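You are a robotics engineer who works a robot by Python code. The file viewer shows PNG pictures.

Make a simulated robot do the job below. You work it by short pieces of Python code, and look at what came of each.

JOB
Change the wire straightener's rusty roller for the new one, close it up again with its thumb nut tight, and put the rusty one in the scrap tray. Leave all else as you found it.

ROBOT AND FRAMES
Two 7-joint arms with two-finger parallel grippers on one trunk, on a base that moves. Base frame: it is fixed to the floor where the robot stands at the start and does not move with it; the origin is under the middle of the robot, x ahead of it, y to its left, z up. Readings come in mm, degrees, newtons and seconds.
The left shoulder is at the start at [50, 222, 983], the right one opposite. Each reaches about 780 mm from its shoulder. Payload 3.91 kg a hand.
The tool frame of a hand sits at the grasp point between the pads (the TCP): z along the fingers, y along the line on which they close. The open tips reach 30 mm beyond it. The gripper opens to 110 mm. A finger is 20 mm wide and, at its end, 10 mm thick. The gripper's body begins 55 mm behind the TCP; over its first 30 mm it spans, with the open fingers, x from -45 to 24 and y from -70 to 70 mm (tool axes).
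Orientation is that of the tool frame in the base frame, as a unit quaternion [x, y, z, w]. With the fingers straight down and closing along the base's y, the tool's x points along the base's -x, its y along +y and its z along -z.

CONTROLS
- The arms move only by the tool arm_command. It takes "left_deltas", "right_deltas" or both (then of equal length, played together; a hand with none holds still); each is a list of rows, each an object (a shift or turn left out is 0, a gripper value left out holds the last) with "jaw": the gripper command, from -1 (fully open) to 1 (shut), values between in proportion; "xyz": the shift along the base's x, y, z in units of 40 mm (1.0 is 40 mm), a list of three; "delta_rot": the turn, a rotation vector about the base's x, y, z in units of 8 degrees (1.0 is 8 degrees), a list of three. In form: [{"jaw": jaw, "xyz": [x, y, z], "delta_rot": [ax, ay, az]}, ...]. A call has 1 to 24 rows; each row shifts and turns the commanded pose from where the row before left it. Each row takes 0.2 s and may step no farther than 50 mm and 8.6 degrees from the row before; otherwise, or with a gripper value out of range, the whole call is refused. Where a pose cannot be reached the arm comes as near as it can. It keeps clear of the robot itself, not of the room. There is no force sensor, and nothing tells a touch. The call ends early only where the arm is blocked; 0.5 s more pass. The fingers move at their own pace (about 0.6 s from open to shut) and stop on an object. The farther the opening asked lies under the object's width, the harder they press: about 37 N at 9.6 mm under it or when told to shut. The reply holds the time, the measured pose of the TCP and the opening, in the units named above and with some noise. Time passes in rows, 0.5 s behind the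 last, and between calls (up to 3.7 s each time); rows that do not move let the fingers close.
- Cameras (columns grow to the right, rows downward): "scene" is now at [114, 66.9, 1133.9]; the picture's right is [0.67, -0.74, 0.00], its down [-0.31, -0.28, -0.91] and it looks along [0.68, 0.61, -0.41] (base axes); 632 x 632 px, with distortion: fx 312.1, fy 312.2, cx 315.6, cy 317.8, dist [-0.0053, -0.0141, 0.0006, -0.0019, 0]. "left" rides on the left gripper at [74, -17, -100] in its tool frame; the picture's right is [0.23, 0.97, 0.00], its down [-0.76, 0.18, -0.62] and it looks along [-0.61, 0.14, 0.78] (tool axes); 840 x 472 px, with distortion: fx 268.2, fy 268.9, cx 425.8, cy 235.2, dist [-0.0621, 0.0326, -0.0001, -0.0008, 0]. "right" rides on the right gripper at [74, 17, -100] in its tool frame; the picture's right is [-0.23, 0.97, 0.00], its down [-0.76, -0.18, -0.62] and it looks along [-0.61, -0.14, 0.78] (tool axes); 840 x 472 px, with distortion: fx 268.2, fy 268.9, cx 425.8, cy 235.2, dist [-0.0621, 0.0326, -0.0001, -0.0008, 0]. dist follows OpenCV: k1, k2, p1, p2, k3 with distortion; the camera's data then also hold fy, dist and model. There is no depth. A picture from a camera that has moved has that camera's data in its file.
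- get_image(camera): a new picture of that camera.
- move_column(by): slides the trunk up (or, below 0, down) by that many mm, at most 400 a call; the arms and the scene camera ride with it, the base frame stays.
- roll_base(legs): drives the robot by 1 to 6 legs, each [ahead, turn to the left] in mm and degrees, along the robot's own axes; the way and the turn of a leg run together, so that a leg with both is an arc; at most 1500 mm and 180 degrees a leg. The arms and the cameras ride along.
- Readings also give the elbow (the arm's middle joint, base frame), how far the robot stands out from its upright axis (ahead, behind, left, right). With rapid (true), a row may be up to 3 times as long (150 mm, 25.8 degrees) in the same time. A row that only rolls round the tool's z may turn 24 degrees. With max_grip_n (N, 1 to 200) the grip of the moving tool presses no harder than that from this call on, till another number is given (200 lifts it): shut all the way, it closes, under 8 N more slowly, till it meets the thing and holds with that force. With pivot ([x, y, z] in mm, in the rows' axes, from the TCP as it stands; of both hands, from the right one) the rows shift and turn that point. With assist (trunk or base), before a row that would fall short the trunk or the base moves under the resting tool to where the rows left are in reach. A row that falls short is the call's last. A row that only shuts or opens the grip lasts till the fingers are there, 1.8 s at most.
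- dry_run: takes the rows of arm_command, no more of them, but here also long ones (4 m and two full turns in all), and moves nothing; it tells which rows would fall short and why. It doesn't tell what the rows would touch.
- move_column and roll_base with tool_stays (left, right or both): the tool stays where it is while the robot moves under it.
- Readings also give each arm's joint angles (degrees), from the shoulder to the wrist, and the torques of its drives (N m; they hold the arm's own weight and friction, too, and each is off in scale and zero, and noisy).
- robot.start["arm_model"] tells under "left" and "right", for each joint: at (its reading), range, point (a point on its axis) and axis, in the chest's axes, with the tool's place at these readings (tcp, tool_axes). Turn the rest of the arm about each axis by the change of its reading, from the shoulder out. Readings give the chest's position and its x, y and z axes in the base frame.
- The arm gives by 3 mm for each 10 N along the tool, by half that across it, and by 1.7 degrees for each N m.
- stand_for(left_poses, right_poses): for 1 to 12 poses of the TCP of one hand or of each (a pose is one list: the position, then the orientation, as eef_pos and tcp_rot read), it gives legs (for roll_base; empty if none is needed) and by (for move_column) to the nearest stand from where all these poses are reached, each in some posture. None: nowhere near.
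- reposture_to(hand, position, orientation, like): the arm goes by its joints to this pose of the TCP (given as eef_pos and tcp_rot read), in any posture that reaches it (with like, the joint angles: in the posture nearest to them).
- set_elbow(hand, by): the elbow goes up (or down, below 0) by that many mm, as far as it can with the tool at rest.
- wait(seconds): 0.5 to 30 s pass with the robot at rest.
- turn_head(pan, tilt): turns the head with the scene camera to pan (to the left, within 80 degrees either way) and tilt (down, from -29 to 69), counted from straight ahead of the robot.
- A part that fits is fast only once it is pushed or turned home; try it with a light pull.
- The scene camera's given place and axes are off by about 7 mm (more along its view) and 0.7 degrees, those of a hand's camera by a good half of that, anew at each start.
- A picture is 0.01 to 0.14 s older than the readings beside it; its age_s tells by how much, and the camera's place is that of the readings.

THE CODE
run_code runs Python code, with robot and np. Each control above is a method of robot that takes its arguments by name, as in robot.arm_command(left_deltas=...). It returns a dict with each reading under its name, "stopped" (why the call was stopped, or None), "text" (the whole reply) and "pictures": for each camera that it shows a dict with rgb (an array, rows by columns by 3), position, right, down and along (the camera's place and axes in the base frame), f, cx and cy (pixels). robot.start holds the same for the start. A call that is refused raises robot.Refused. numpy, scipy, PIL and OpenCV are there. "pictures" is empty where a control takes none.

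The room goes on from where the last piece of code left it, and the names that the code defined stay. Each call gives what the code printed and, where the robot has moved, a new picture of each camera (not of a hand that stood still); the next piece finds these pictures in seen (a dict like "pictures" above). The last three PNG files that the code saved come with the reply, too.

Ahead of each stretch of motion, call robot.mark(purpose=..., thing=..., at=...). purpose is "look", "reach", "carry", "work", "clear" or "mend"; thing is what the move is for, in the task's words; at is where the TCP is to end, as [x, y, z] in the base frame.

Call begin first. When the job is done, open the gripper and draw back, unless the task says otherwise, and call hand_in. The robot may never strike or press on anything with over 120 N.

Request:
begin()

```text
The code runs in /workdir/runs/start0.
time: 0.0
left_eef_pos: [377.9, 398.6, 1078.4]
left_tcp_rot: [0.0, 1.0, 0.0, 0.0]
left_finger_gap: 110.1
left_joint angles: [-11.5, 131.2, 28.3, 81.6, 129.5, -105.5, 11.9]
left_joint torques: [7.65, 7.44, 4.49, -3.87, 0.08, -0.15, 0.0]
left_elbow: [107.2, 439.6, 1177.0]
right_eef_pos: [274.5, 48.8, 1103.6]
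right_tcp_rot: [0.0, 1.0, 0.0, 0.0]
right_finger_gap: 110.2
right_joint angles: [124.9, 0.6, -65.5, 81.7, -55.2, 115.2, -83.1]
right_joint torques: [8.29, 3.74, 4.9, -3.27, 0.14, 0.07, 0.08]
right_elbow: [290.0, -208.2, 1159.2]
trunk travel left (down, up): [-225.0, 257.0]
robot x, y, heading: [-0.6, 2.9, 0.3]
stands out: [424.0, 293.0, 509.0, 293.0]
chest position: [0.5, 0.3, 983.3]
chest axes: [[1.0, 0.0, 0.0], [0.0, 1.0, 0.0], [0.0, 0.0, 1.0]]
head pan, tilt: [42.1, 24.3]
at 0 s; pictures: scene, right, left
```

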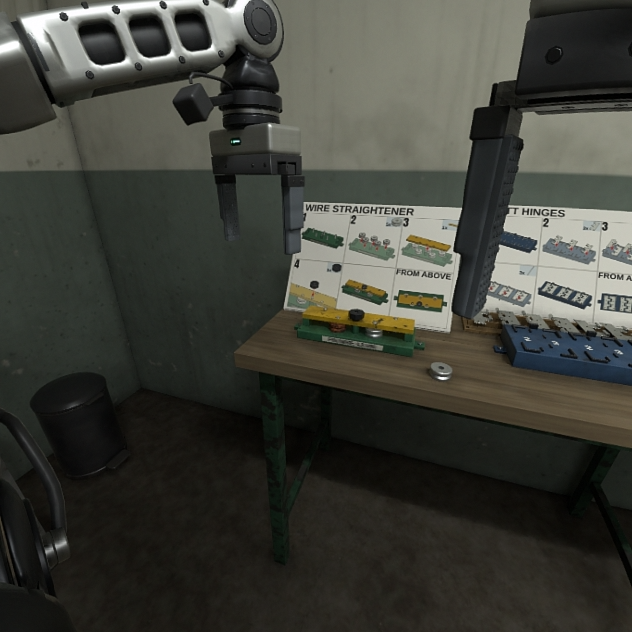

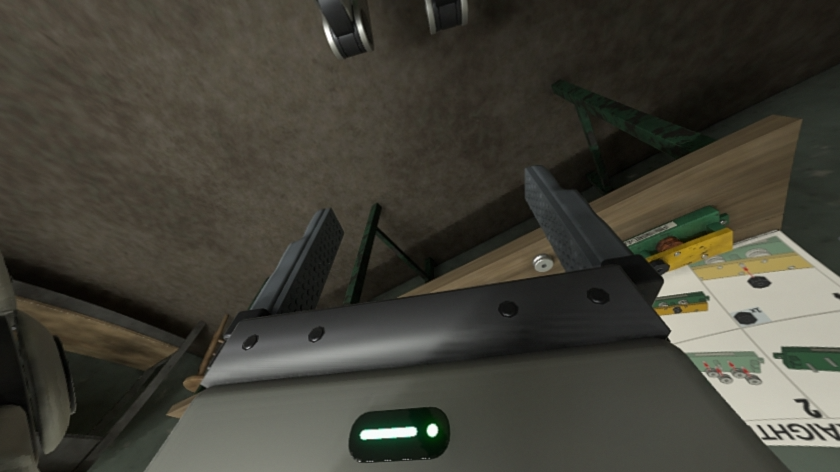

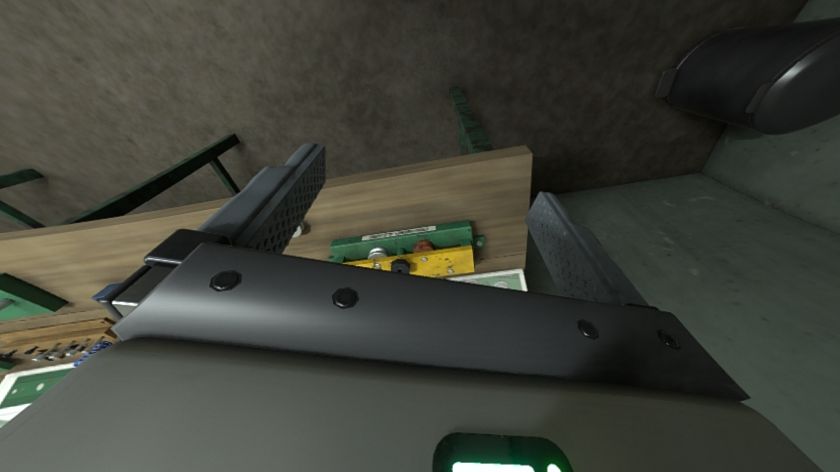

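```python
import numpy as np, cv2
from PIL import Image
print(robot.start.keys())
P=robot.start['pictures']
for k,v in P.items():
    print(k,{a:(b if a!='rgb' else b.shape) for a,b in v.items()})
def crop(p,box,s,name):
    im=Image.fromarray(p['rgb'] if isinstance(p,dict) else p).crop(box)
    im=im.resize((int(im.width*s),int(im.height*s)),Image.BICUBIC); im.save(name)
crop(P['scene'],(270,190,480,400),5,'a.png')
crop(P['left'],(280,190,540,300),5,'b.png')
print(robot.start['arm_model'])
```

```text
dict_keys(['stopped', 'text', 'time', 'left_eef_pos', 'left_tcp_rot', 'left_finger_gap', 'left_joint angles', 'left_joint torques', 'left_elbow', 'right_eef_pos', 'right_tcp_rot', 'right_finger_gap', 'right_joint angles', 'right_joint torques', 'right_elbow', 'trunk travel left (down, up)', 'robot x, y, heading', 'stands out', 'chest position', 'chest axes', 'head pan, tilt', 'pictures', 'arm_model'])
scene {'position': array([ 114. ,   66.9, 1133.9]), 'right': array([ 0.6706, -0.7418,  0.    ]), 'down': array([-0.3052, -0.2759, -0.9114]), 'along': array([ 0.6761,  0.6112, -0.4114]), 'f': 312.1, 'cx': 315.6, 'cy': 317.8, 'fy': 312.2, 'dist': array([-0.0053, -0.0141,  0.0006, -0.0019,  0.    ]), 'model': 'radial', 'age_s': 0.04, 'rgb': (632, 632, 3)}
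right {'position': array([ 202.5,   67.3, 1201.9]), 'right': array([ 2.263e-01,  9.741e-01, -5.000e-04]), 'down': array([ 0.762 , -0.1767,  0.623 ]), 'along': array([ 0.6068, -0.1414, -0.7822]), 'f': 268.2, 'cx': 425.8, 'cy': 235.2, 'fy': 268.9, 'dist': array([-0.0621,  0.0326, -0.0001, -0.0008,  0.    ]), 'model': 'radial', 'age_s': 0.034, 'rgb': (472, 840, 3)}
left {'position': array([ 306.8,  380.1, 1178.5]), 'right': array([-2.274e-01,  9.738e-01,  2.000e-04]), 'down': array([0.7615, 0.1777, 0.6233]), 'along': array([ 0.6069,  0.1419, -0.782 ]), 'f': 268.2, 'cx': 425.8, 'cy': 235.2, 'fy': 268.9, 'dist': array([-0.0621,  0.0326, -0.0001, -0.0008,  0.    ]), 'model': 'radial', 'age_s': 0.052, 'rgb': (472, 840, 3)}
{'left': {'at': [-11.45, 131.22, 28.27, 81.57, 129.53, -105.48, 11.89], 'range': [[-66.0, 170.0], [-23.0, 147.0], [-147.0, 147.0], [2.0, 144.0], [-164.0, 164.0], [-115.0, 115.0], [-172.0, 172.0]], 'point': [[50.0, 157.8, 0.0], [50.0, 222.2, 0.0], [61.7, 289.4, 57.7], [107.6, 439.8, 195.7], [194.4, 437.3, 232.6], [379.1, 398.4, 284.9], [379.1, 398.4, 229.9]], 'axis': [[0.0, -1.0, 0.0], [0.9801, 0.0, -0.1986], [-0.1309, -0.7521, -0.6459], [0.3327, 0.5804, -0.7433], [-0.943, 0.1986, -0.2671], [-0.206, -0.9785, 0.0], [-0.0001, 0.0, 1.0]], 'slides': [False, False, False, False, False, False, False], 'tcp': [379.1, 398.4, 94.9], 'tool_axes': [[-1.0, 0.0, -0.0001], [0.0, 1.0, 0.0], [0.0001, 0.0, -1.0]]}, 'right': {'at': [124.9, 0.6, -65.45, 81.71, -55.24, 115.16, -83.08], 'range': [[-66.0, 170.0], [-23.0, 147.0], [-147.0, 147.0], [2.0, 144.0], [-164.0, 164.0], [-115.0, 115.0], [-172.0, 172.0]], 'point': [[50.0, -157.8, 0.0], [50.0, -222.2, 0.0], [123.2, -223.2, 51.1], [289.5, -207.1, 177.2], [296.3, -127.2, 226.7], [274.9, 48.8, 309.9], [274.9, 48.8, 254.9]], 'axis':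 [[0.0, -1.0, 0.0], [0.5722, 0.0, -0.8201], [0.8201, -0.0104, 0.5721], [-0.524, -0.4154, 0.7436], [-0.1092, 0.8986, 0.425], [-0.9927, -0.1206, -0.0001], [0.0001, -0.0002, -1.0]], 'slides': [False, False, False, False, False, False, False], 'tcp': [274.9, 48.8, 119.9], 'tool_axes': [[-1.0, -0.0002, -0.0001], [-0.0002, 1.0, -0.0002], [0.0001, -0.0002, -1.0]]}}
at 0 s; pictures: a.png, b.png
```

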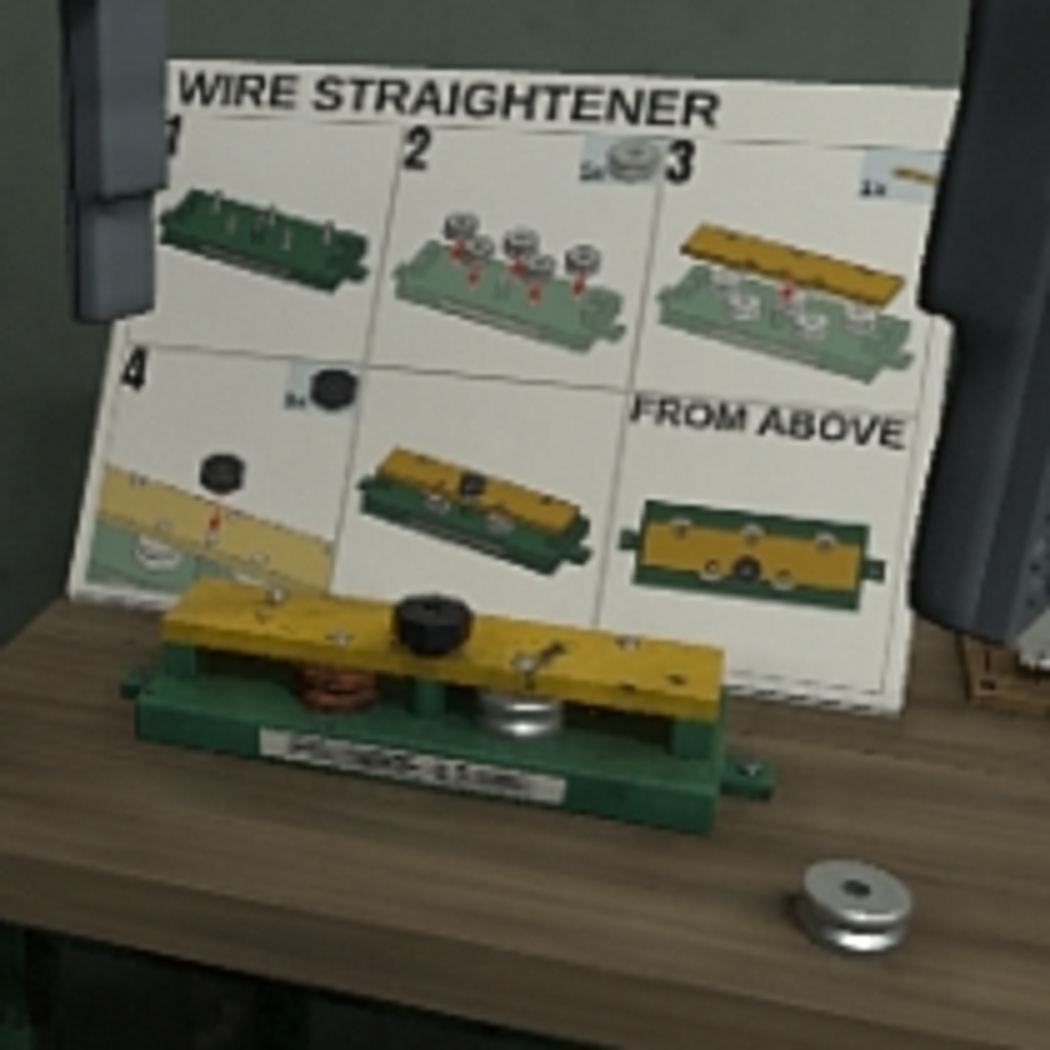

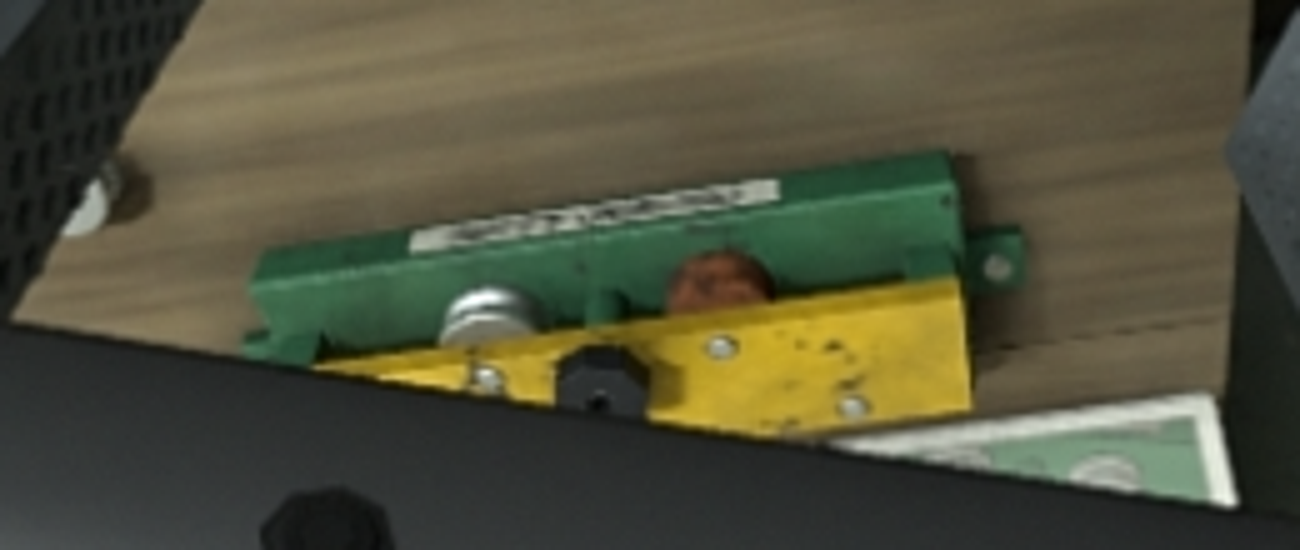

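```python
from scipy.spatial.transform import Rotation as Rot
np.set_printoptions(precision=2,suppress=True,linewidth=150)
def KD(p): return np.array([[p['f'],0,p['cx']],[0,p['fy'],p['cy']],[0,0,1.]]),np.array(p['dist'],float)
def Rm(p):
    M=np.array([p['right'],p['down'],p['along']]).T
    u,s,v=np.linalg.svd(M); return u@v
def ray(p,uv):
    K,D=KD(p)
    n=cv2.undistortPointsIter(np.array([[uv]],float),K,D,None,None,(3,100,1e-9))[0,0]
    d=Rm(p)@np.array([n[0],n[1],1]); return np.array(p['position'],float),d/np.linalg.norm(d)
def onz(p,uv,z):
    o,d=ray(p,uv); return o+d*(z-o[2])/d[2]
def proj(p,X):
    K,D=KD(p); X=np.atleast_2d(np.array(X,float))
    c=(X-p['position'])@Rm(p)
    return cv2.projectPoints(c,np.zeros(3),np.zeros(3),K,D)[0][:,0].squeeze()
def tri(obs):
    A=np.zeros((3,3));b=np.zeros(3);rs=[ray(*o) for o in obs]
    for o,d in rs:
        M=np.eye(3)-np.outer(d,d);A+=M;b+=M@o
    X=np.linalg.solve(A,b)
    return X,[round(float(np.linalg.norm(np.cross(X-o,d))),1) for o,d in rs]
S0,L0,R0=P['scene'],P['left'],P['right']
def c2(box,s,uv): return (box[0]+(uv[0]+.5)/s-.5,box[1]+(uv[1]+.5)/s-.5)
sa=lambda u,v:c2((270,190),5,(u,v)); lb=lambda u,v:c2((280,190),5,(u,v))
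print('pin rusty',tri([(S0,sa(341,637)),(L0,lb(721,347))]))
print('pin good',tri([(S0,sa(525,662)),(L0,lb(487,380))]))
print('pin back left',tri([(S0,sa(275,595)),(L0,lb(853,405))]))
print('nut',tri([(S0,sa(432,605)),(L0,lb(598,400))]))
print('base FL bottom',tri([(S0,sa(137,740)),(L0,lb(948,152))]))
print('base FR bottom',tri([(S0,sa(712,833)),(L0,lb(262,252))]))
print('table corner',tri([(S0,(235,352)),(L0,(532,153)),(R0,(802,120))]))
print('new roller',tri([(S0,sa(856,888)),(R0,(543,264))]))
robot.mark(purpose='look',thing='scrap tray',at=[274.5,48.8,1103.6])
r=robot.turn_head(pan=-15,tilt=30); print(r['text'])
```

```text
pin rusty (array([606.69, 446.91, 855.9 ]), [0.2, 0.2])
pin good (array([639.01, 373.34, 856.08]), [0.6, 0.6])
pin back left (array([621.16, 496.83, 857.5 ]), [0.5, 0.5])
nut (array([618.77, 409.07, 877.66]), [0.4, 0.4])
base FL bottom (array([546.02, 512.51, 806.08]), [0.9, 0.9])
base FR bottom (array([645.2 , 284.76, 805.62]), [0.4, 0.4])
table corner (array([421.1 , 563.05, 802.47]), [4.8, 6.7, 11.0])
new roller (array([631.57, 218.1 , 813.3 ]), [3.6, 3.6])
time: 1.7
left_eef_pos: [377.9, 398.6, 1078.4]
left_tcp_rot: [0.0, 1.0, 0.0, 0.0]
left_finger_gap: 110.1
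left_joint angles: [-11.5, 131.2, 28.3, 81.6, 129.5, -105.5, 11.9]
left_joint torques: [7.38, 7.26, 4.49, -4.1, 0.08, -0.13, 0.04]
left_elbow: [107.2, 439.6, 1177.0]
right_eef_pos: [274.5, 48.8, 1103.6]
right_tcp_rot: [0.0, 1.0, 0.0, 0.0]
right_finger_gap: 110.2
right_joint angles: [124.9, 0.6, -65.5, 81.7, -55.2, 115.2, -83.1]
right_joint torques: [8.43, 3.92, 4.96, -3.21, 0.14, 0.08, 0.07]
right_elbow: [290.0, -208.2, 1159.2]
trunk travel left (down, up): [-225.0, 257.0]
robot x, y, heading: [-0.6, 2.9, 0.3]
stands out: [424.0, 293.0, 509.0, 293.0]
chest position: [0.5, 0.3, 983.3]
chest axes: [[1.0, 0.0, 0.0], [0.0, 1.0, 0.0], [0.0, 0.0, 1.0]]
head pan, tilt: [-14.9, 30.0]
at 2 s; pictures: scene
```

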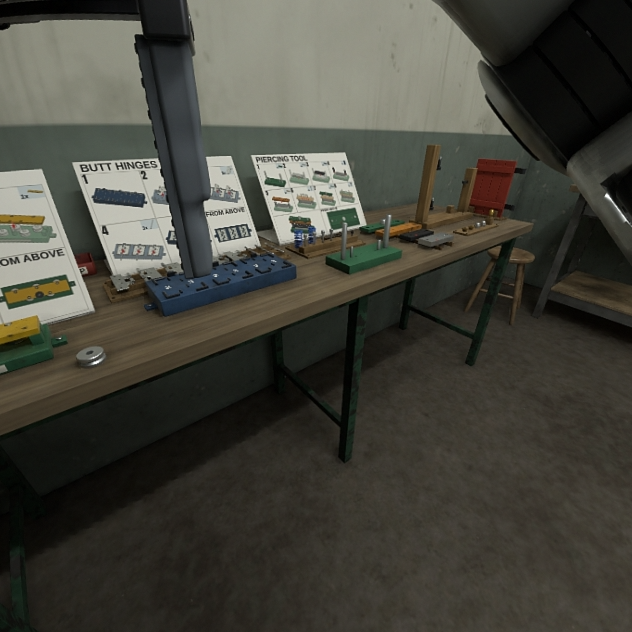

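```python
S1=seen['scene']
print({a:b for a,b in S1.items() if a!='rgb'})
crop(S1,(0,200,180,380),6,'a.png')
crop(S1,(300,130,560,290),5,'b.png')
crop(S0,(420,190,632,400),5,'c.png')
```

```text
{'position': array([ 134.3,  -25.1, 1124. ]), 'right': array([-0.26, -0.97,  0.  ]), 'down': array([-0.48,  0.13, -0.87]), 'along': array([ 0.84, -0.22, -0.5 ]), 'f': 312.1, 'cx': 315.6, 'cy': 317.8, 'fy': 312.2, 'dist': array([-0.01, -0.01,  0.  , -0.  ,  0.  ]), 'model': 'radial', 'age_s': 0.031}
at 2 s; pictures: a.png, b.png, c.png
```

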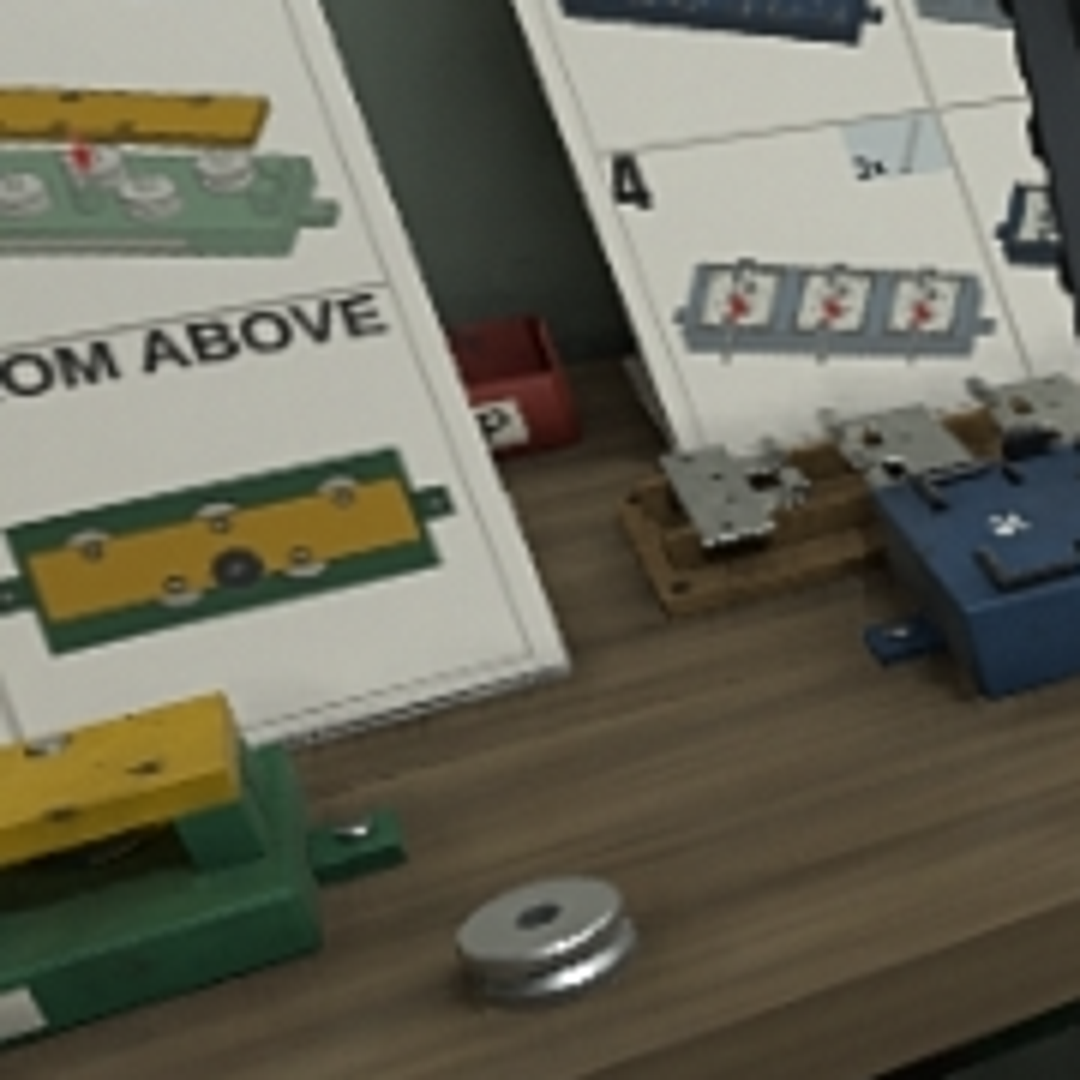

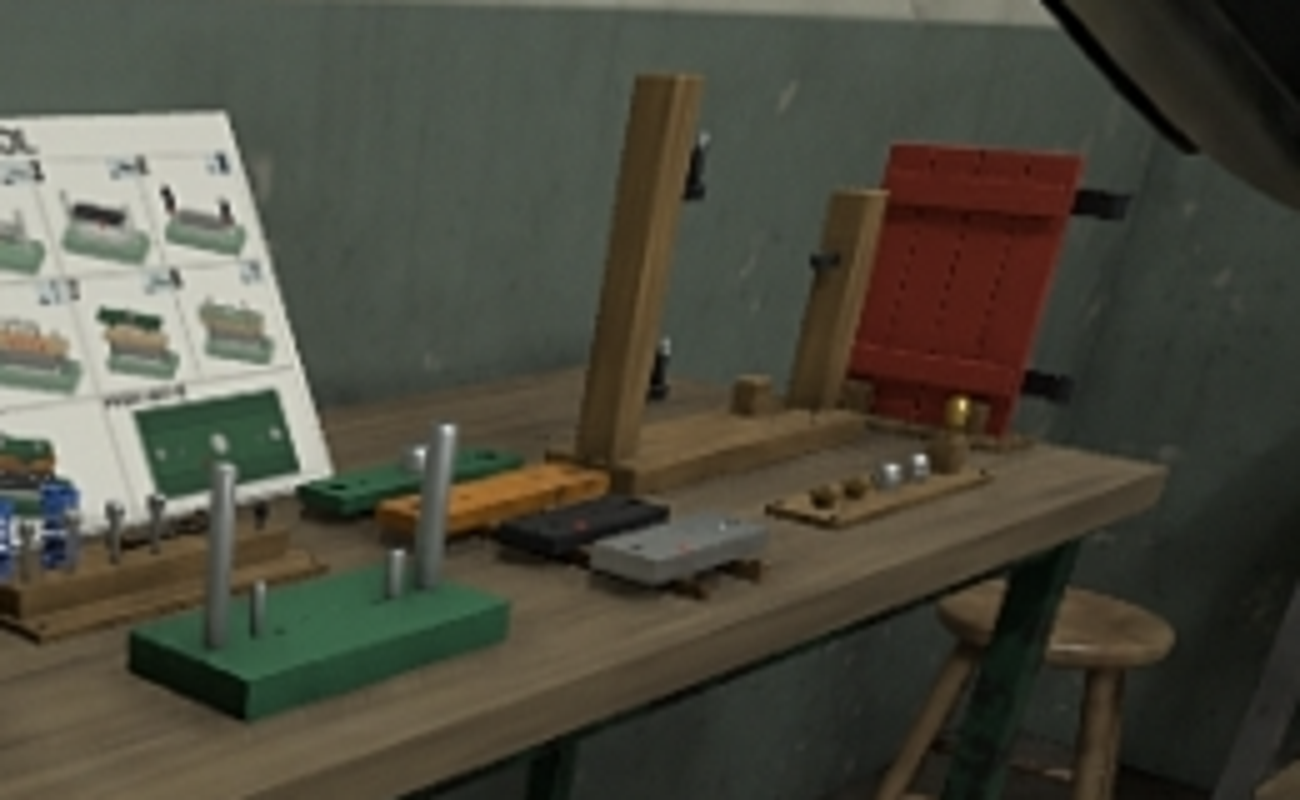

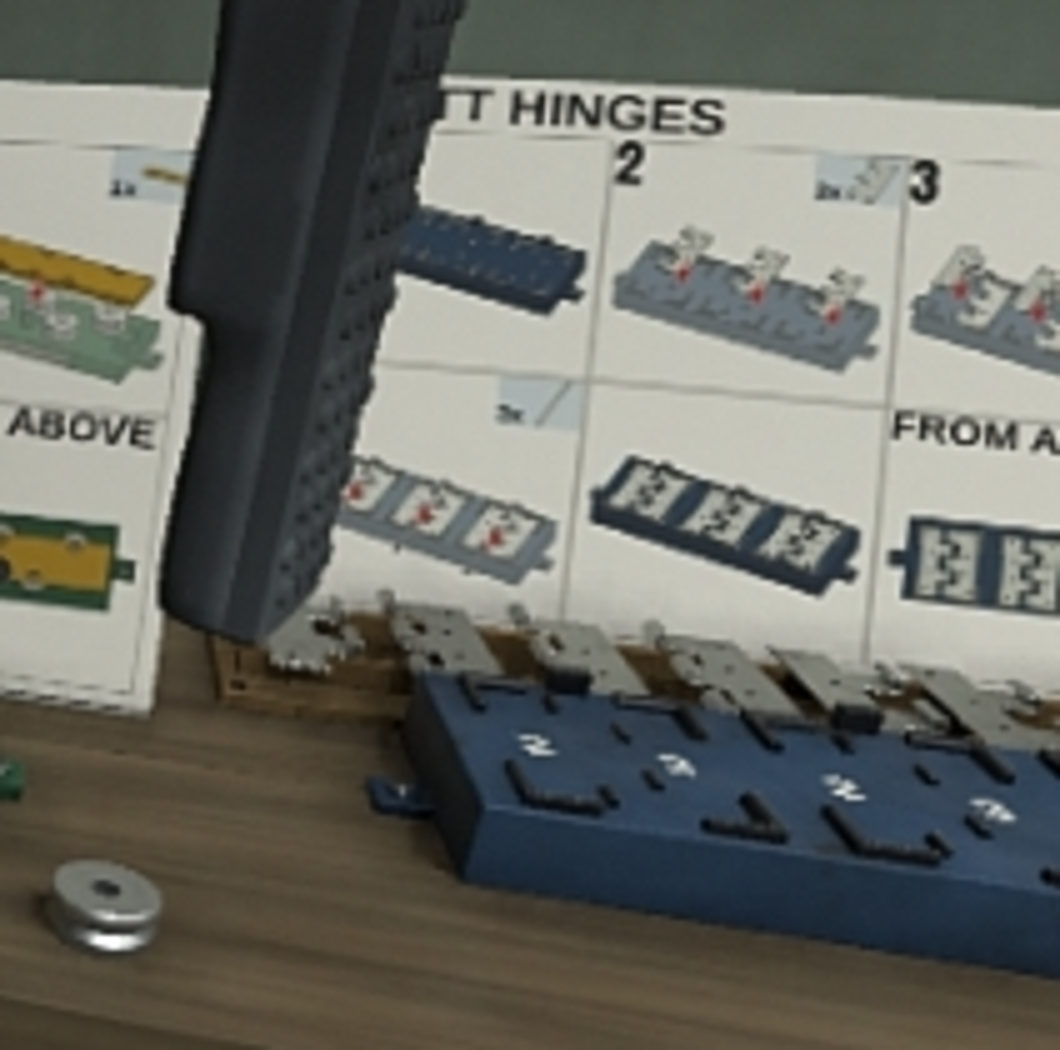

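```python
s1=lambda u,v:c2((0,200),6,(u,v))
zt=805
print('new roller',tri([(S0,sa(856,888)),(S1,s1(540,914))]),tri([(S0,sa(856,888)),(S1,s1(540,914)),(R0,(543,264))]))
print('FR bottom',tri([(S0,sa(712,833)),(S1,s1(322,945)),(L0,lb(262,252))]))
print('lug',tri([(S0,sa(751,768)),(S1,s1(355,828))]))
print('sheet corner',tri([(S0,sa(902,715)),(S1,s1(570,672))]))
th=np.radians(23.5)
n=np.array([np.cos(th),np.sin(th),0]); t=np.array([-np.sin(th),np.cos(th),0])
def B(X): return np.array([X@n,X@t,X[2]])
pts={'tray FR bottom':(S1,s1(581,440)),'tray front bottom':(S1,s1(497,457)),'sheet R':(S1,s1(570,675)),'sheet R0':(S0,sa(902,715)),'sheet L':(S0,sa(68,600)),'sheet2 L':(S1,s1(690,480)),'edge1':(S0,(235,352)),'edge2':(S0,(631,428)),'edge3':(S1,(0,414)),'edge4':(S1,(533,224)),'back':(S1,s1(600,362)),
'blue FL':(S1,s1(983,697)),'blue lug':(S1,s1(868,655)),'FL':(S0,sa(137,740)),'FR':(S0,sa(712,833)),'roller':(S0,sa(856,925)),'wood':(S1,s1(668,618))}
for k,(p,uv) in pts.items():
    X=onz(p,uv,zt); print(k,X,B(X))
for k,X in dict(pr=[606.69, 446.91, 855.9 ],pg=[639.01, 373.34, 856.08],pb=[621.16, 496.83, 857.5 ],nut=[618.77, 409.07, 877.66]).items(): print(k,B(np.array(X)))
X,e=tri([(L0,(527,270)),(S0,sa(68,600))]);print(B(X),e)
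for z in (835,845,855):
    print(z,[B(onz(S1,s1(*uv),z)) for uv in ((566,368),(543,315),(465,383))])
for z in (950,980,1000,1020):
    print(z,B(onz(S0,(303,202),z)),B(onz(S0,(462,207),z)),B(onz(S1,(41,168),z)))
```

```text
new roller (array([598.67, 211.58, 836.48]), [2.3, 2.3]) (array([603.79, 210.62, 834.81]), [4.3, 3.1, 5.7])
FR bottom (array([641.04, 285.29, 810.4 ]), [3.2, 2.8, 0.5])
lug (array([663.36, 279.78, 832.44]), [2.8, 2.8])
sheet corner (array([755.02, 253.38, 830.17]), [2.3, 2.3])
tray FR bottom [1059.05  348.36  805.  ] [1110.12 -102.83  805.  ]
tray front bottom [1046.62  378.64  805.  ] [1110.79  -70.1   805.  ]
sheet R [811.6  278.51 805.  ] [855.34 -68.22 805.  ]
sheet R0 [802.35 267.59 805.  ] [842.5  -74.54 805.  ]
sheet L [635.63 657.19 805.  ] [844.97 349.22 805.  ]
sheet2 L [994.21 286.52 805.  ] [1026.   -133.68  805.  ]
edge1 [416.25 563.87 805.  ] [606.56 351.12 805.  ]
edge2 [674.68 -50.29 805.  ] [ 598.67 -315.15  805.  ]
edge3 [526.62 311.   805.  ] [606.95  75.22 805.  ]
edge4 [ 1213.78 -1294.47   805.  ] [  596.93 -1671.1    805.  ]
back [1174.4   373.97  805.  ] [1226.12 -125.34  805.  ]
blue FL [756.78 134.47 805.  ] [ 747.63 -178.44  805.  ]
blue lug [800.22 179.06 805.  ] [ 805.25 -154.87  805.  ]
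FL [546.37 514.05 805.  ] [706.03 253.55 805.  ]
FR [645.46 285.18 805.  ] [705.64   4.15 805.  ]
roller [621.06 216.19 805.  ] [655.76 -49.38 805.  ]
wood [851.33 257.51 805.  ] [ 883.4  -103.32  805.  ]
pr [734.58 167.93 855.9 ]
pg [734.88  87.57 856.08]
pb [767.75 207.94 857.5 ]
nut [730.57 128.41 877.66]
[860.53 358.33 796.91] [1.7, 1.7]
835 [array([1122.15, -107.33,  835.  ]), array([1218.31, -108.73,  835.  ]), array([1128.68,  -68.87,  835.  ])]
845 [array([1087.24, -106.26,  845.  ]), array([1180.07, -107.62,  845.  ]), array([1093.54,  -69.13,  845.  ])]
855 [array([1052.33, -105.2 ,  855.  ]), array([1141.83, -106.51,  855.  ]), array([1058.4,  -69.4,  855. ])]
950 [2645.35  969.66  950.  ] [2602.34 -219.58  950.  ] [3338.81  -52.32  950.  ]
980 [2235.21  814.07  980.  ] [2199.22 -181.16  980.  ] [2782.66  -56.5   980.  ]
1000 [1961.79  710.34 1000.  ] [1930.47 -155.56 1000.  ] [2411.9   -59.29 1000.  ]
1020 [1688.37  606.62 1020.  ] [1661.73 -129.95 1020.  ] [2041.13  -62.07 1020.  ]
at 2 s; pictures: none, as the robot has not moved
```

```python
for k,(p,uv) in {'room corner':(S0,(141,390)),'bin':(S0,(90,478)),'leg':(S0,(280,563)),'leg back':(S0,(326,448)),'left wall':(S0,(10,480)),'leg2':(S1,(345,461)),'back wall':(S1,(150,445)),'leg L':(L0,(456,88))}.items():
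    print(k,B(onz(p,uv,0)))
def W(nn,tt,z): return nn*n+tt*t+np.array([0,0,z])
def down(yaw):  # tool x direction = yaw deg in base frame
    c,s=np.cos(np.radians(yaw)),np.sin(np.radians(yaw))
    x=np.array([c,s,0]);z=np.array([0,0,-1.]);return Rot.from_matrix(np.array([x,np.cross(z,x),z]).T)
def pose(X,R): return [float(v) for v in X]+[float(v) for v in R.as_quat()]
r=robot.stand_for(left_poses=[pose(W(750,128,880),down(23.5+90))],right_poses=[pose(W(731,128,890),down(23.5+180)),pose(W(735,168,860),down(23.5-90)),pose(W(655,-50,840),down(23.5-90))])
print(r['text'])
r=robot.stand_for(right_poses=[pose(W(1150,-50,860),down(23.5+180))]);print(r['text'])
r=robot.stand_for(left_poses=[pose(W(1150,-50,860),down(23.5+180))]);print(r['text'])
```

```text
room corner [1215.27 1456.82    0.  ]
bin [ 682.38 1188.3     0.  ]
leg [650.85 311.07   0.  ]
leg back [1150.53  308.3     0.  ]
left wall [ 556.22 1496.71    0.  ]
leg2 [ 663.21 -663.84    0.  ]
back wall [1229.82  -69.38    0.  ]
leg L [647.51 309.07   0.  ]
legs: [[0.0, 53.1], [375.0, 0.0], [0.0, -38.1]]
by: 0.0
legs: [[0.0, 21.8], [403.9, 0.0], [0.0, 68.2]]
by: 0.0
legs: [[0.0, 18.4], [474.3, 0.0], [0.0, -78.4]]
by: -100.0
at 2 s; pictures: scene
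```

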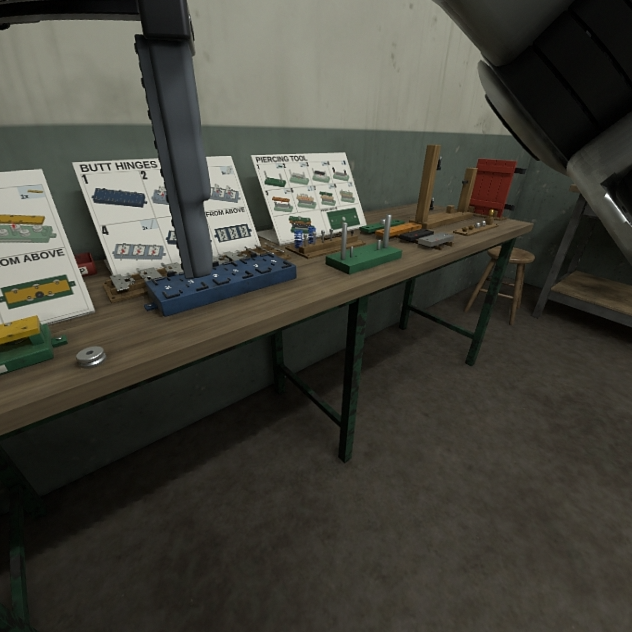

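```python
from scipy.optimize import least_squares
AM=robot.start['arm_model']
def fk(h,q,full=False):
    m=AM[h];R=np.eye(3);p=np.zeros(3);pts=[]
    for i in range(7):
        a=np.array(m['axis'][i]);a=a/np.linalg.norm(a);c=np.array(m['point'][i])
        pts.append(R@c+p)
        Ri=Rot.from_rotvec(a*np.radians(q[i]-m['at'][i])).as_matrix()
        p=p+R@(c-Ri@c);R=R@Ri
    out=(R@np.array(m['tcp'])+p,R@np.array(m['tool_axes']).T)
    return out+(np.array(pts),) if full else out
def legs_end(st,legs):
    x,y,h=st
    for d,a in legs:
        ar=np.radians(a);c=d*np.sinc(ar/2/np.pi);x+=c*np.cos(np.radians(h)+ar/2);y+=c*np.sin(np.radians(h)+ar/2);h+=a
    return np.array([x,y,h])
T=W(310,110,0)
s=least_squares(lambda d:legs_end((-0.6,2.9,0.3),[(d[0],66),(d[1],23.5-66.3)])[:2]-T[:2],[100,200]);print(s.x)
robot.mark(purpose='reach',thing='wire straightener',at=[float(v) for v in W(585,159,1104)])
r=robot.roll_base(legs=[[float(s.x[0]),66],[float(s.x[1]),23.5-66.3]]);print(r['text'])
r=robot.turn_head(pan=0,tilt=35)
```

```text
[ 69.28 269.18]
time: 7.1
left_eef_pos: [423.2, 741.4, 1077.3]
left_tcp_rot: [-0.209, 0.978, 0.0, -0.001]
left_finger_gap: 110.1
left_joint angles: [-11.5, 131.2, 28.3, 81.6, 129.5, -105.5, 11.9]
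left_joint torques: [8.04, 7.08, 4.57, -3.77, 0.09, -0.09, -0.01]
left_elbow: [160.5, 668.2, 1178.2]
right_eef_pos: [472.6, 379.0, 1103.3]
right_tcp_rot: [-0.208, 0.978, -0.001, 0.0]
right_finger_gap: 110.2
right_joint angles: [124.8, 0.6, -65.4, 81.7, -55.3, 115.2, -83.1]
right_joint torques: [8.69, 3.4, 4.71, -3.25, 0.11, 0.09, 0.07]
right_elbow: [590.2, 151.0, 1160.0]
trunk travel left (down, up): [-225.0, 257.0]
robot x, y, heading: [239.8, 224.8, 24.2]
stands out: [424.0, 293.0, 509.0, 293.0]
chest position: [242.0, 222.3, 982.6]
chest axes: [[0.9128, 0.4085, -0.0001], [-0.4085, 0.9128, 0.0], [0.0001, 0.0, 1.0]]
head pan, tilt: [-14.9, 30.0]
at 8 s; pictures: scene, right, left
```

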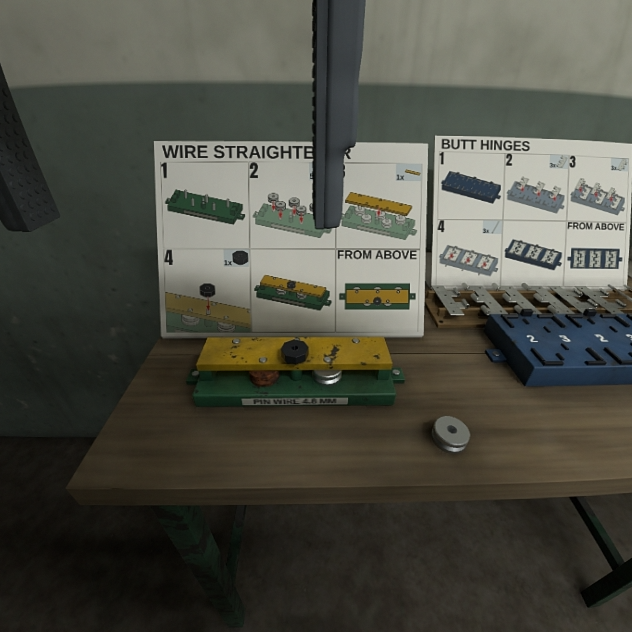

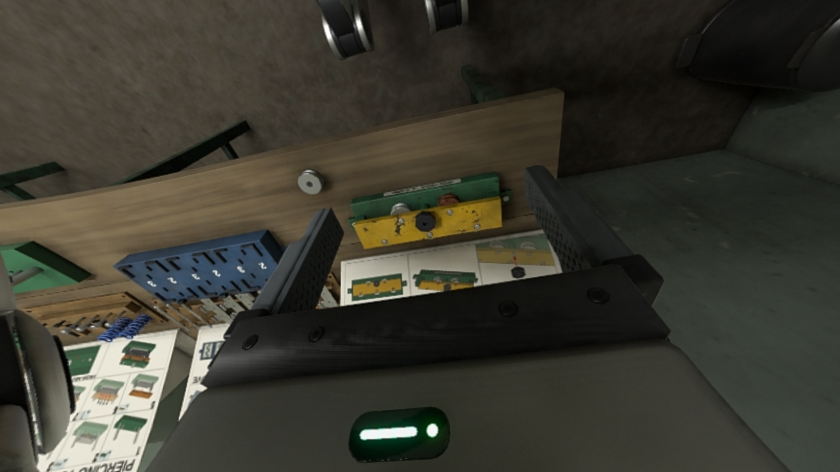

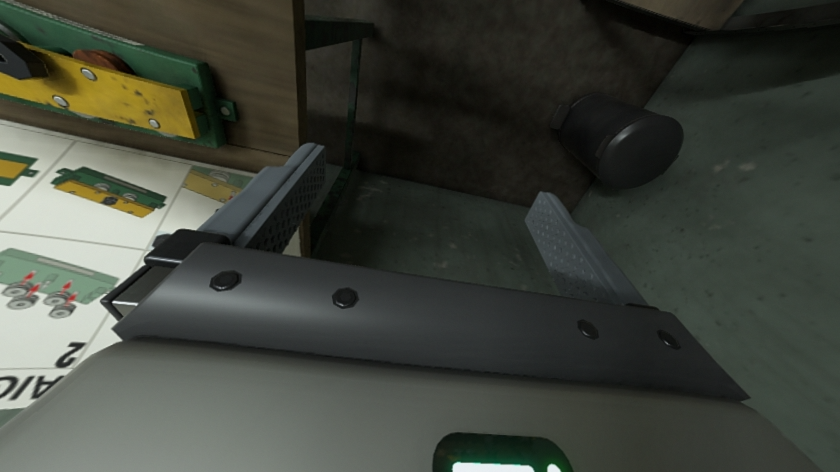

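```python
S2,L2,R2=seen['scene'],seen['left'],seen['right']
def avg(cam,k=4):
    ps=[robot.get_image(camera=cam)['pictures'][cam] for _ in range(k)]
    p=dict(ps[0]);p['rgb']=np.mean([q['rgb'].astype(float) for q in ps],0).round().astype(np.uint8)
    for a in ('position','right','down','along'): p[a]=np.mean([q[a] for q in ps],0)
    return p
def crop(p,box,s,name,g=1.0):
    a=p['rgb'] if isinstance(p,dict) else p
    a=(255*(a/255.)**(1/g)).astype(np.uint8)
    im=Image.fromarray(a).crop(box)
    im=im.resize((int(im.width*s),int(im.height*s)),Image.BICUBIC); im.save(name)
S2,L2,R2=avg('scene'),avg('left'),avg('right')
crop(S2,(180,320,480,460),5,'a.png',1.4)
crop(R2,(290,160,520,260),6,'b.png',1.4)
crop(L2,(0,10,250,160),6,'c.png',1.4)
print(robot.get_image(camera='scene')['text'])
```

```text
taken
at 8 s; pictures: a.png, b.png, c.png
```

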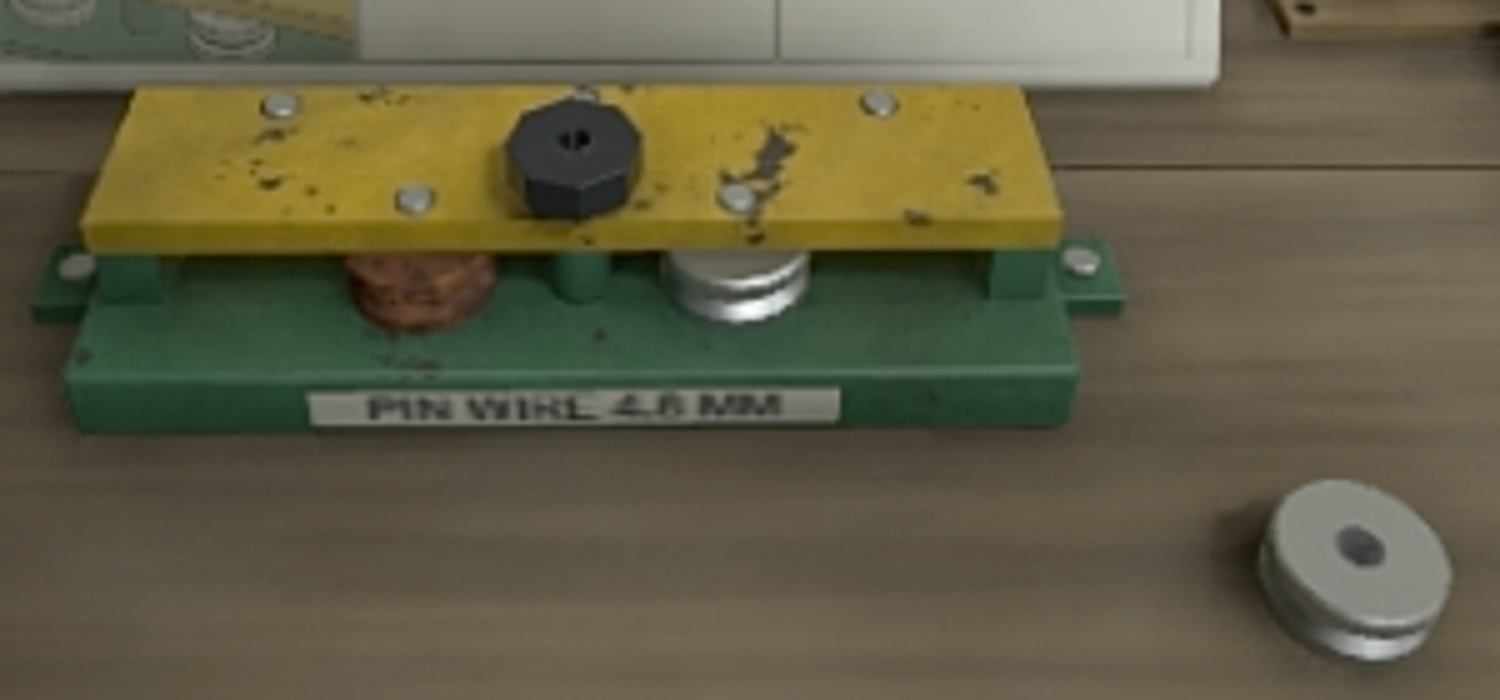

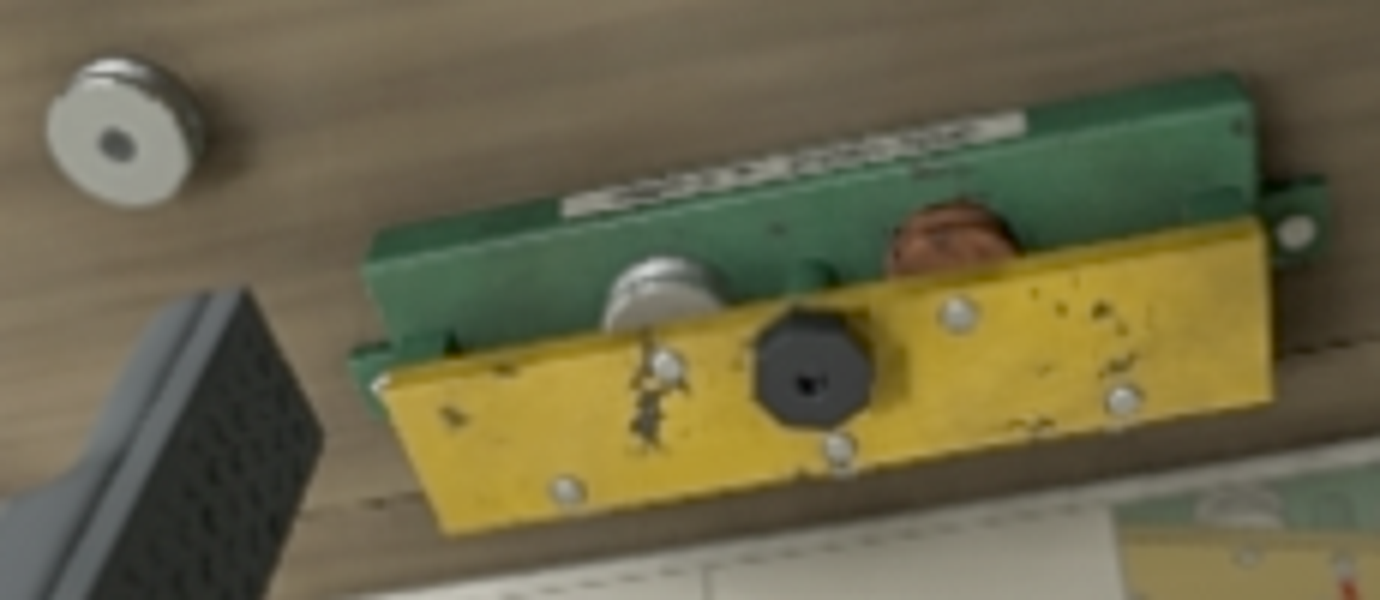

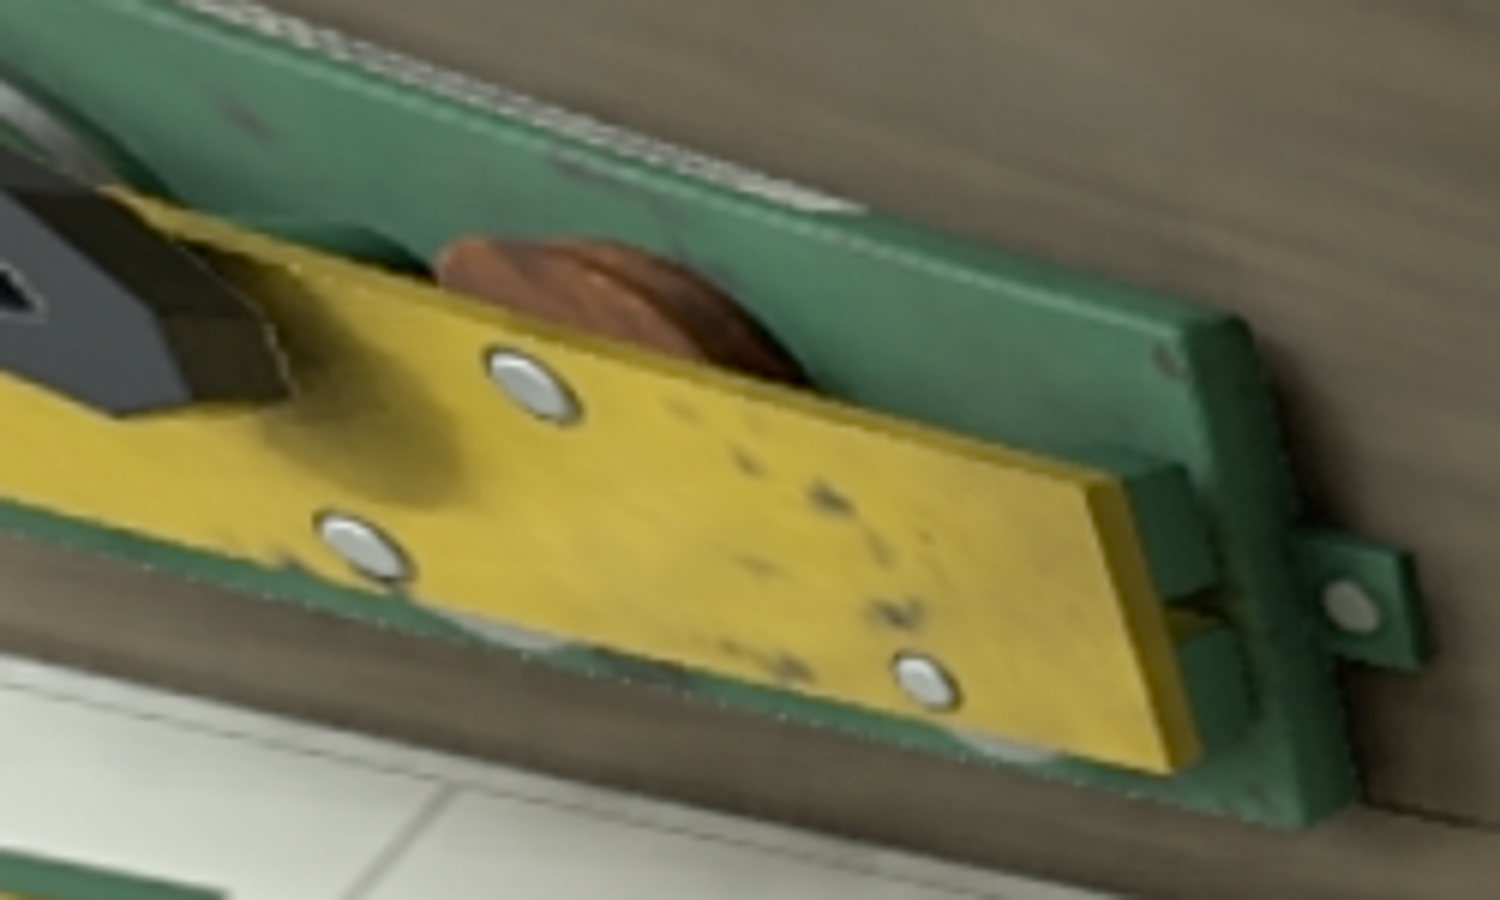

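```python
for i in range(3):
    p=robot.get_image(camera='right')['pictures']['right'];print(p['position'],p['along']*100)
IM={'S0':('s',S0),'S1':('s',S1),'S2':('s',S2),'L0':('l',L0),'R0':('r',R0),'L2':('l',L2),'R2':('r',R2)}
OBS=[]
def add(im,box,s,d,sig=0.4):
    for k,uv in d.items(): OBS.append((im,k,c2(box,s,uv),sig))
add('S2',(180,320),5,dict(pFL=(415,198),pFR=(737,197),pBL=(281,105),pBR=(879,102),nut=(574,139),cFL=(82,220),cFR=(1063,214),cBL=(135,88),cBR=(1023,86),lugL=(76,266),lugR=(1081,260),new=(1360,545),bFL=(78,433),bFR=(1072,425),tFL=(65,374),tFR=(1079,367)))
add('R2',(290,160),6,dict(pFL=(958,314),pFR=(665,366),pBL=(1123,399),pBR=(567,491),pBM=(840,450),nut=(812,381),cFL=(1266,235),cFR=(384,391),cBL=(1274,400),cBR=(447,535),lugL=(1295,232),new=(118,145),bFL=(1233,72),bFR=(378,232),tFL=(1253,100),tFR=(362,268)))
add('L2',(0,10),6,dict(pFL=(529,384),pBL=(924,682),pBM=(361,546),cFL=(1084,485),cBL=(1170,773),lugL=(1351,606),bFL=(1245,315),tFL=(1185,332)),0.6)
add('S0',(270,190),5,dict(pFL=(341,637),pFR=(525,662),pBL=(275,595),pBR=(628,641),nut=(432,605),bFL=(137,740),bFR=(712,833),new=(856,888),lugR=(751,768)),0.6)
add('L0',(280,190),5,dict(pFL=(721,347),pFR=(487,380),pBL=(853,405),nut=(598,400),bFL=(948,152),bFR=(262,252),lugL=(997,267),cBL=(972,408)),0.6)
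add('S1',(0,200),6,dict(new=(540,914),bFR=(322,945),lugR=(355,828),cBR=(222,692)),0.6)
OBS.append(('R0','new',(543,264),0.8))
def corr(p,e,w=None):
    R=Rm(p);q=dict(p);pos=np.array(p['position'])+R@e[:3];R2_=R@Rot.from_rotvec(np.radians(e[3:6])).as_matrix()
    if w is not None:
        pos=pos+w[:3];R2_=Rot.from_rotvec(np.radians(w[3:6])).as_matrix()@R2_
    q['position']=pos;q['right'],q['down'],q['along']=R2_.T;return q
PTS={};CAL={c:np.zeros(6) for c in 'slr'};WI={}
def ba(sp=0.3,sr=0.08,extra=None,verbose=True):
    ims=sorted({o[0] for o in OBS});names=sorted({o[1] for o in OBS})
    for k in names:
        if k not in PTS:
            ob=[(IM[o[0]][1],o[2]) for o in OBS if o[1]==k]
            PTS[k]=tri(ob)[0] if len(ob)>1 else onz(*ob[0],856)
    x0=np.concatenate([CAL[c] for c in 'slr']+[WI.get(i,np.zeros(6)) for i in ims]+[PTS[k] for k in names])
    ni=len(ims)
    by={i:[o for o in OBS if o[0]==i] for i in ims}
    def un(x): return {c:x[6*j:6*j+6] for j,c in enumerate('slr')},{i:x[18+6*j:24+6*j] for j,i in enumerate(ims)},{k:x[18+6*ni+3*j:21+6*ni+3*j] for j,k in enumerate(names)}
    def res(x):
        C,Wi,Pt=un(x);out=[]
        for i in ims:
            q=corr(IM[i][1],C[IM[i][0]],Wi[i]);uv=np.atleast_2d(proj(q,[Pt[o[1]] for o in by[i]]))
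            out.append(((uv-np.array([o[2] for o in by[i]]))/np.array([o[3] for o in by[i]])[:,None]).ravel())
        for i in ims:
            f=6 if i in('S0','S1','L0','R0') else 1
            out.append(Wi[i]/np.array([sp]*3+[sr]*3)/f)
        out.append(C['s']/np.array([4,4,6,.45,.45,.45]))
        for c in 'lr': out.append(C[c]/np.array([2.3,2.3,3.3,.25,.25,.25]))
        for grp in (['pFL','pFR','pBL','pBR','pBM'],['cFL','cFR','cBL','cBR'],['bFL','bFR'],['tFL','tFR'],['lugL','lugR']):
            z=np.array([Pt[k][2] for k in grp]);out.append((z-z.mean())/0.1)
        if extra: out.append(np.array(extra(Pt,C)))
        return np.concatenate(out)
    s=least_squares(res,x0,loss='soft_l1',f_scale=2,x_scale='jac')
    C,Wi,Pt=un(s.x);CAL.update(C);WI.update(Wi);PTS.update(Pt)
    sd=np.sqrt(np.diag(np.linalg.pinv(s.jac.T@s.jac)));Cs,_,Ps=un(sd)
    if verbose:
        for c in 'slr':print(c,C[c],Cs[c])
        for k in names:print(k,B(Pt[k]),Ps[k])
        j=0
        for i in ims:
            m=len(by[i]);rr=s.fun[j:j+2*m].reshape(-1,2);j+=2*m
            print(i,'rms',np.sqrt((rr**2).mean()).round(2),Wi[i],[o[1] for o,e in zip(by[i],rr) if np.abs(e).max()>2.5])
ba()
```

```text
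[ 399.5  366.  1202.8] [ 61.2   11.95 -78.18]
[ 399.5  366.  1202.8] [ 61.2   11.95 -78.18]
[ 399.5  366.  1202.8] [ 61.2   11.95 -78.18]
s [ 0.02 -0.19  5.94  0.05  0.43 -0.22] [2.43 2.58 3.25 0.29 0.29 0.19]
l [-0.86  1.43  5.02 -0.16  0.1   0.1 ] [1.95 2.04 3.27 0.23 0.21 0.2 ]
r [-0.38 -1.87 -9.5   0.25 -0.01 -0.2 ] [1.86 2.04 3.33 0.24 0.21 0.2 ]
bFL [711.89 247.66 803.08] [2.9  2.06 3.7 ]
bFR [710.35  -0.31 803.07] [3.36 2.32 3.7 ]
cBL [787.65 244.19 852.33] [3.14 2.13 3.55]
cBR [785.85   3.31 852.32] [3.69 2.34 3.55]
cFL [734.97 243.99 852.31] [2.92 2.05 3.55]
cFR [733.66   4.05 852.32] [3.42 2.3  3.55]
lugL [761.46 260.8  811.37] [3.06 2.14 3.74]
lugR [759.72 -13.4  811.36] [3.7  2.39 3.75]
new [661.83 -51.74 818.75] [3.22 2.45 3.54]
nut [740.49 123.77 872.38] [3.38 2.06 3.77]
pBL [779.25 203.55 852.5 ] [3.19 2.09 3.58]
pBM [779.76 123.06 852.51] [3.38 2.14 3.58]
pBR [778.24  43.52 852.51] [3.54 2.21 3.58]
pFL [742.17 163.55 852.49] [3.09 2.04 3.58]
pFR [741.48  83.33 852.51] [3.25 2.1  3.58]
tFL [712.94 248.03 822.04] [2.88 2.06 3.66]
tFR [711.48   0.19 822.05] [3.39 2.33 3.66]
L0 rms 0.52 [ 0.27 -0.38  0.22 -0.01 -0.13 -0.32] []
L2 rms 0.46 [ 0.03  0.02 -0.02  0.02 -0.    0.01] []
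R0 rms 0.17 [ 0.32 -0.06  0.34  0.03 -0.36 -0.09] []
R2 rms 0.66 [-0.06 -0.02  0.01 -0.02  0.03  0.02] []
S0 rms 0.45 [ 0.41  0.09 -0.43 -0.08  0.08 -0.14] []
S1 rms 0.3 [-0.14  0.03 -0.16  0.08  0.14 -0.15] []
S2 rms 0.58 [ 0.01  0.01  0.01 -0.01 -0.01  0.  ] []
at 8 s; pictures: none, as the robot has not moved
```

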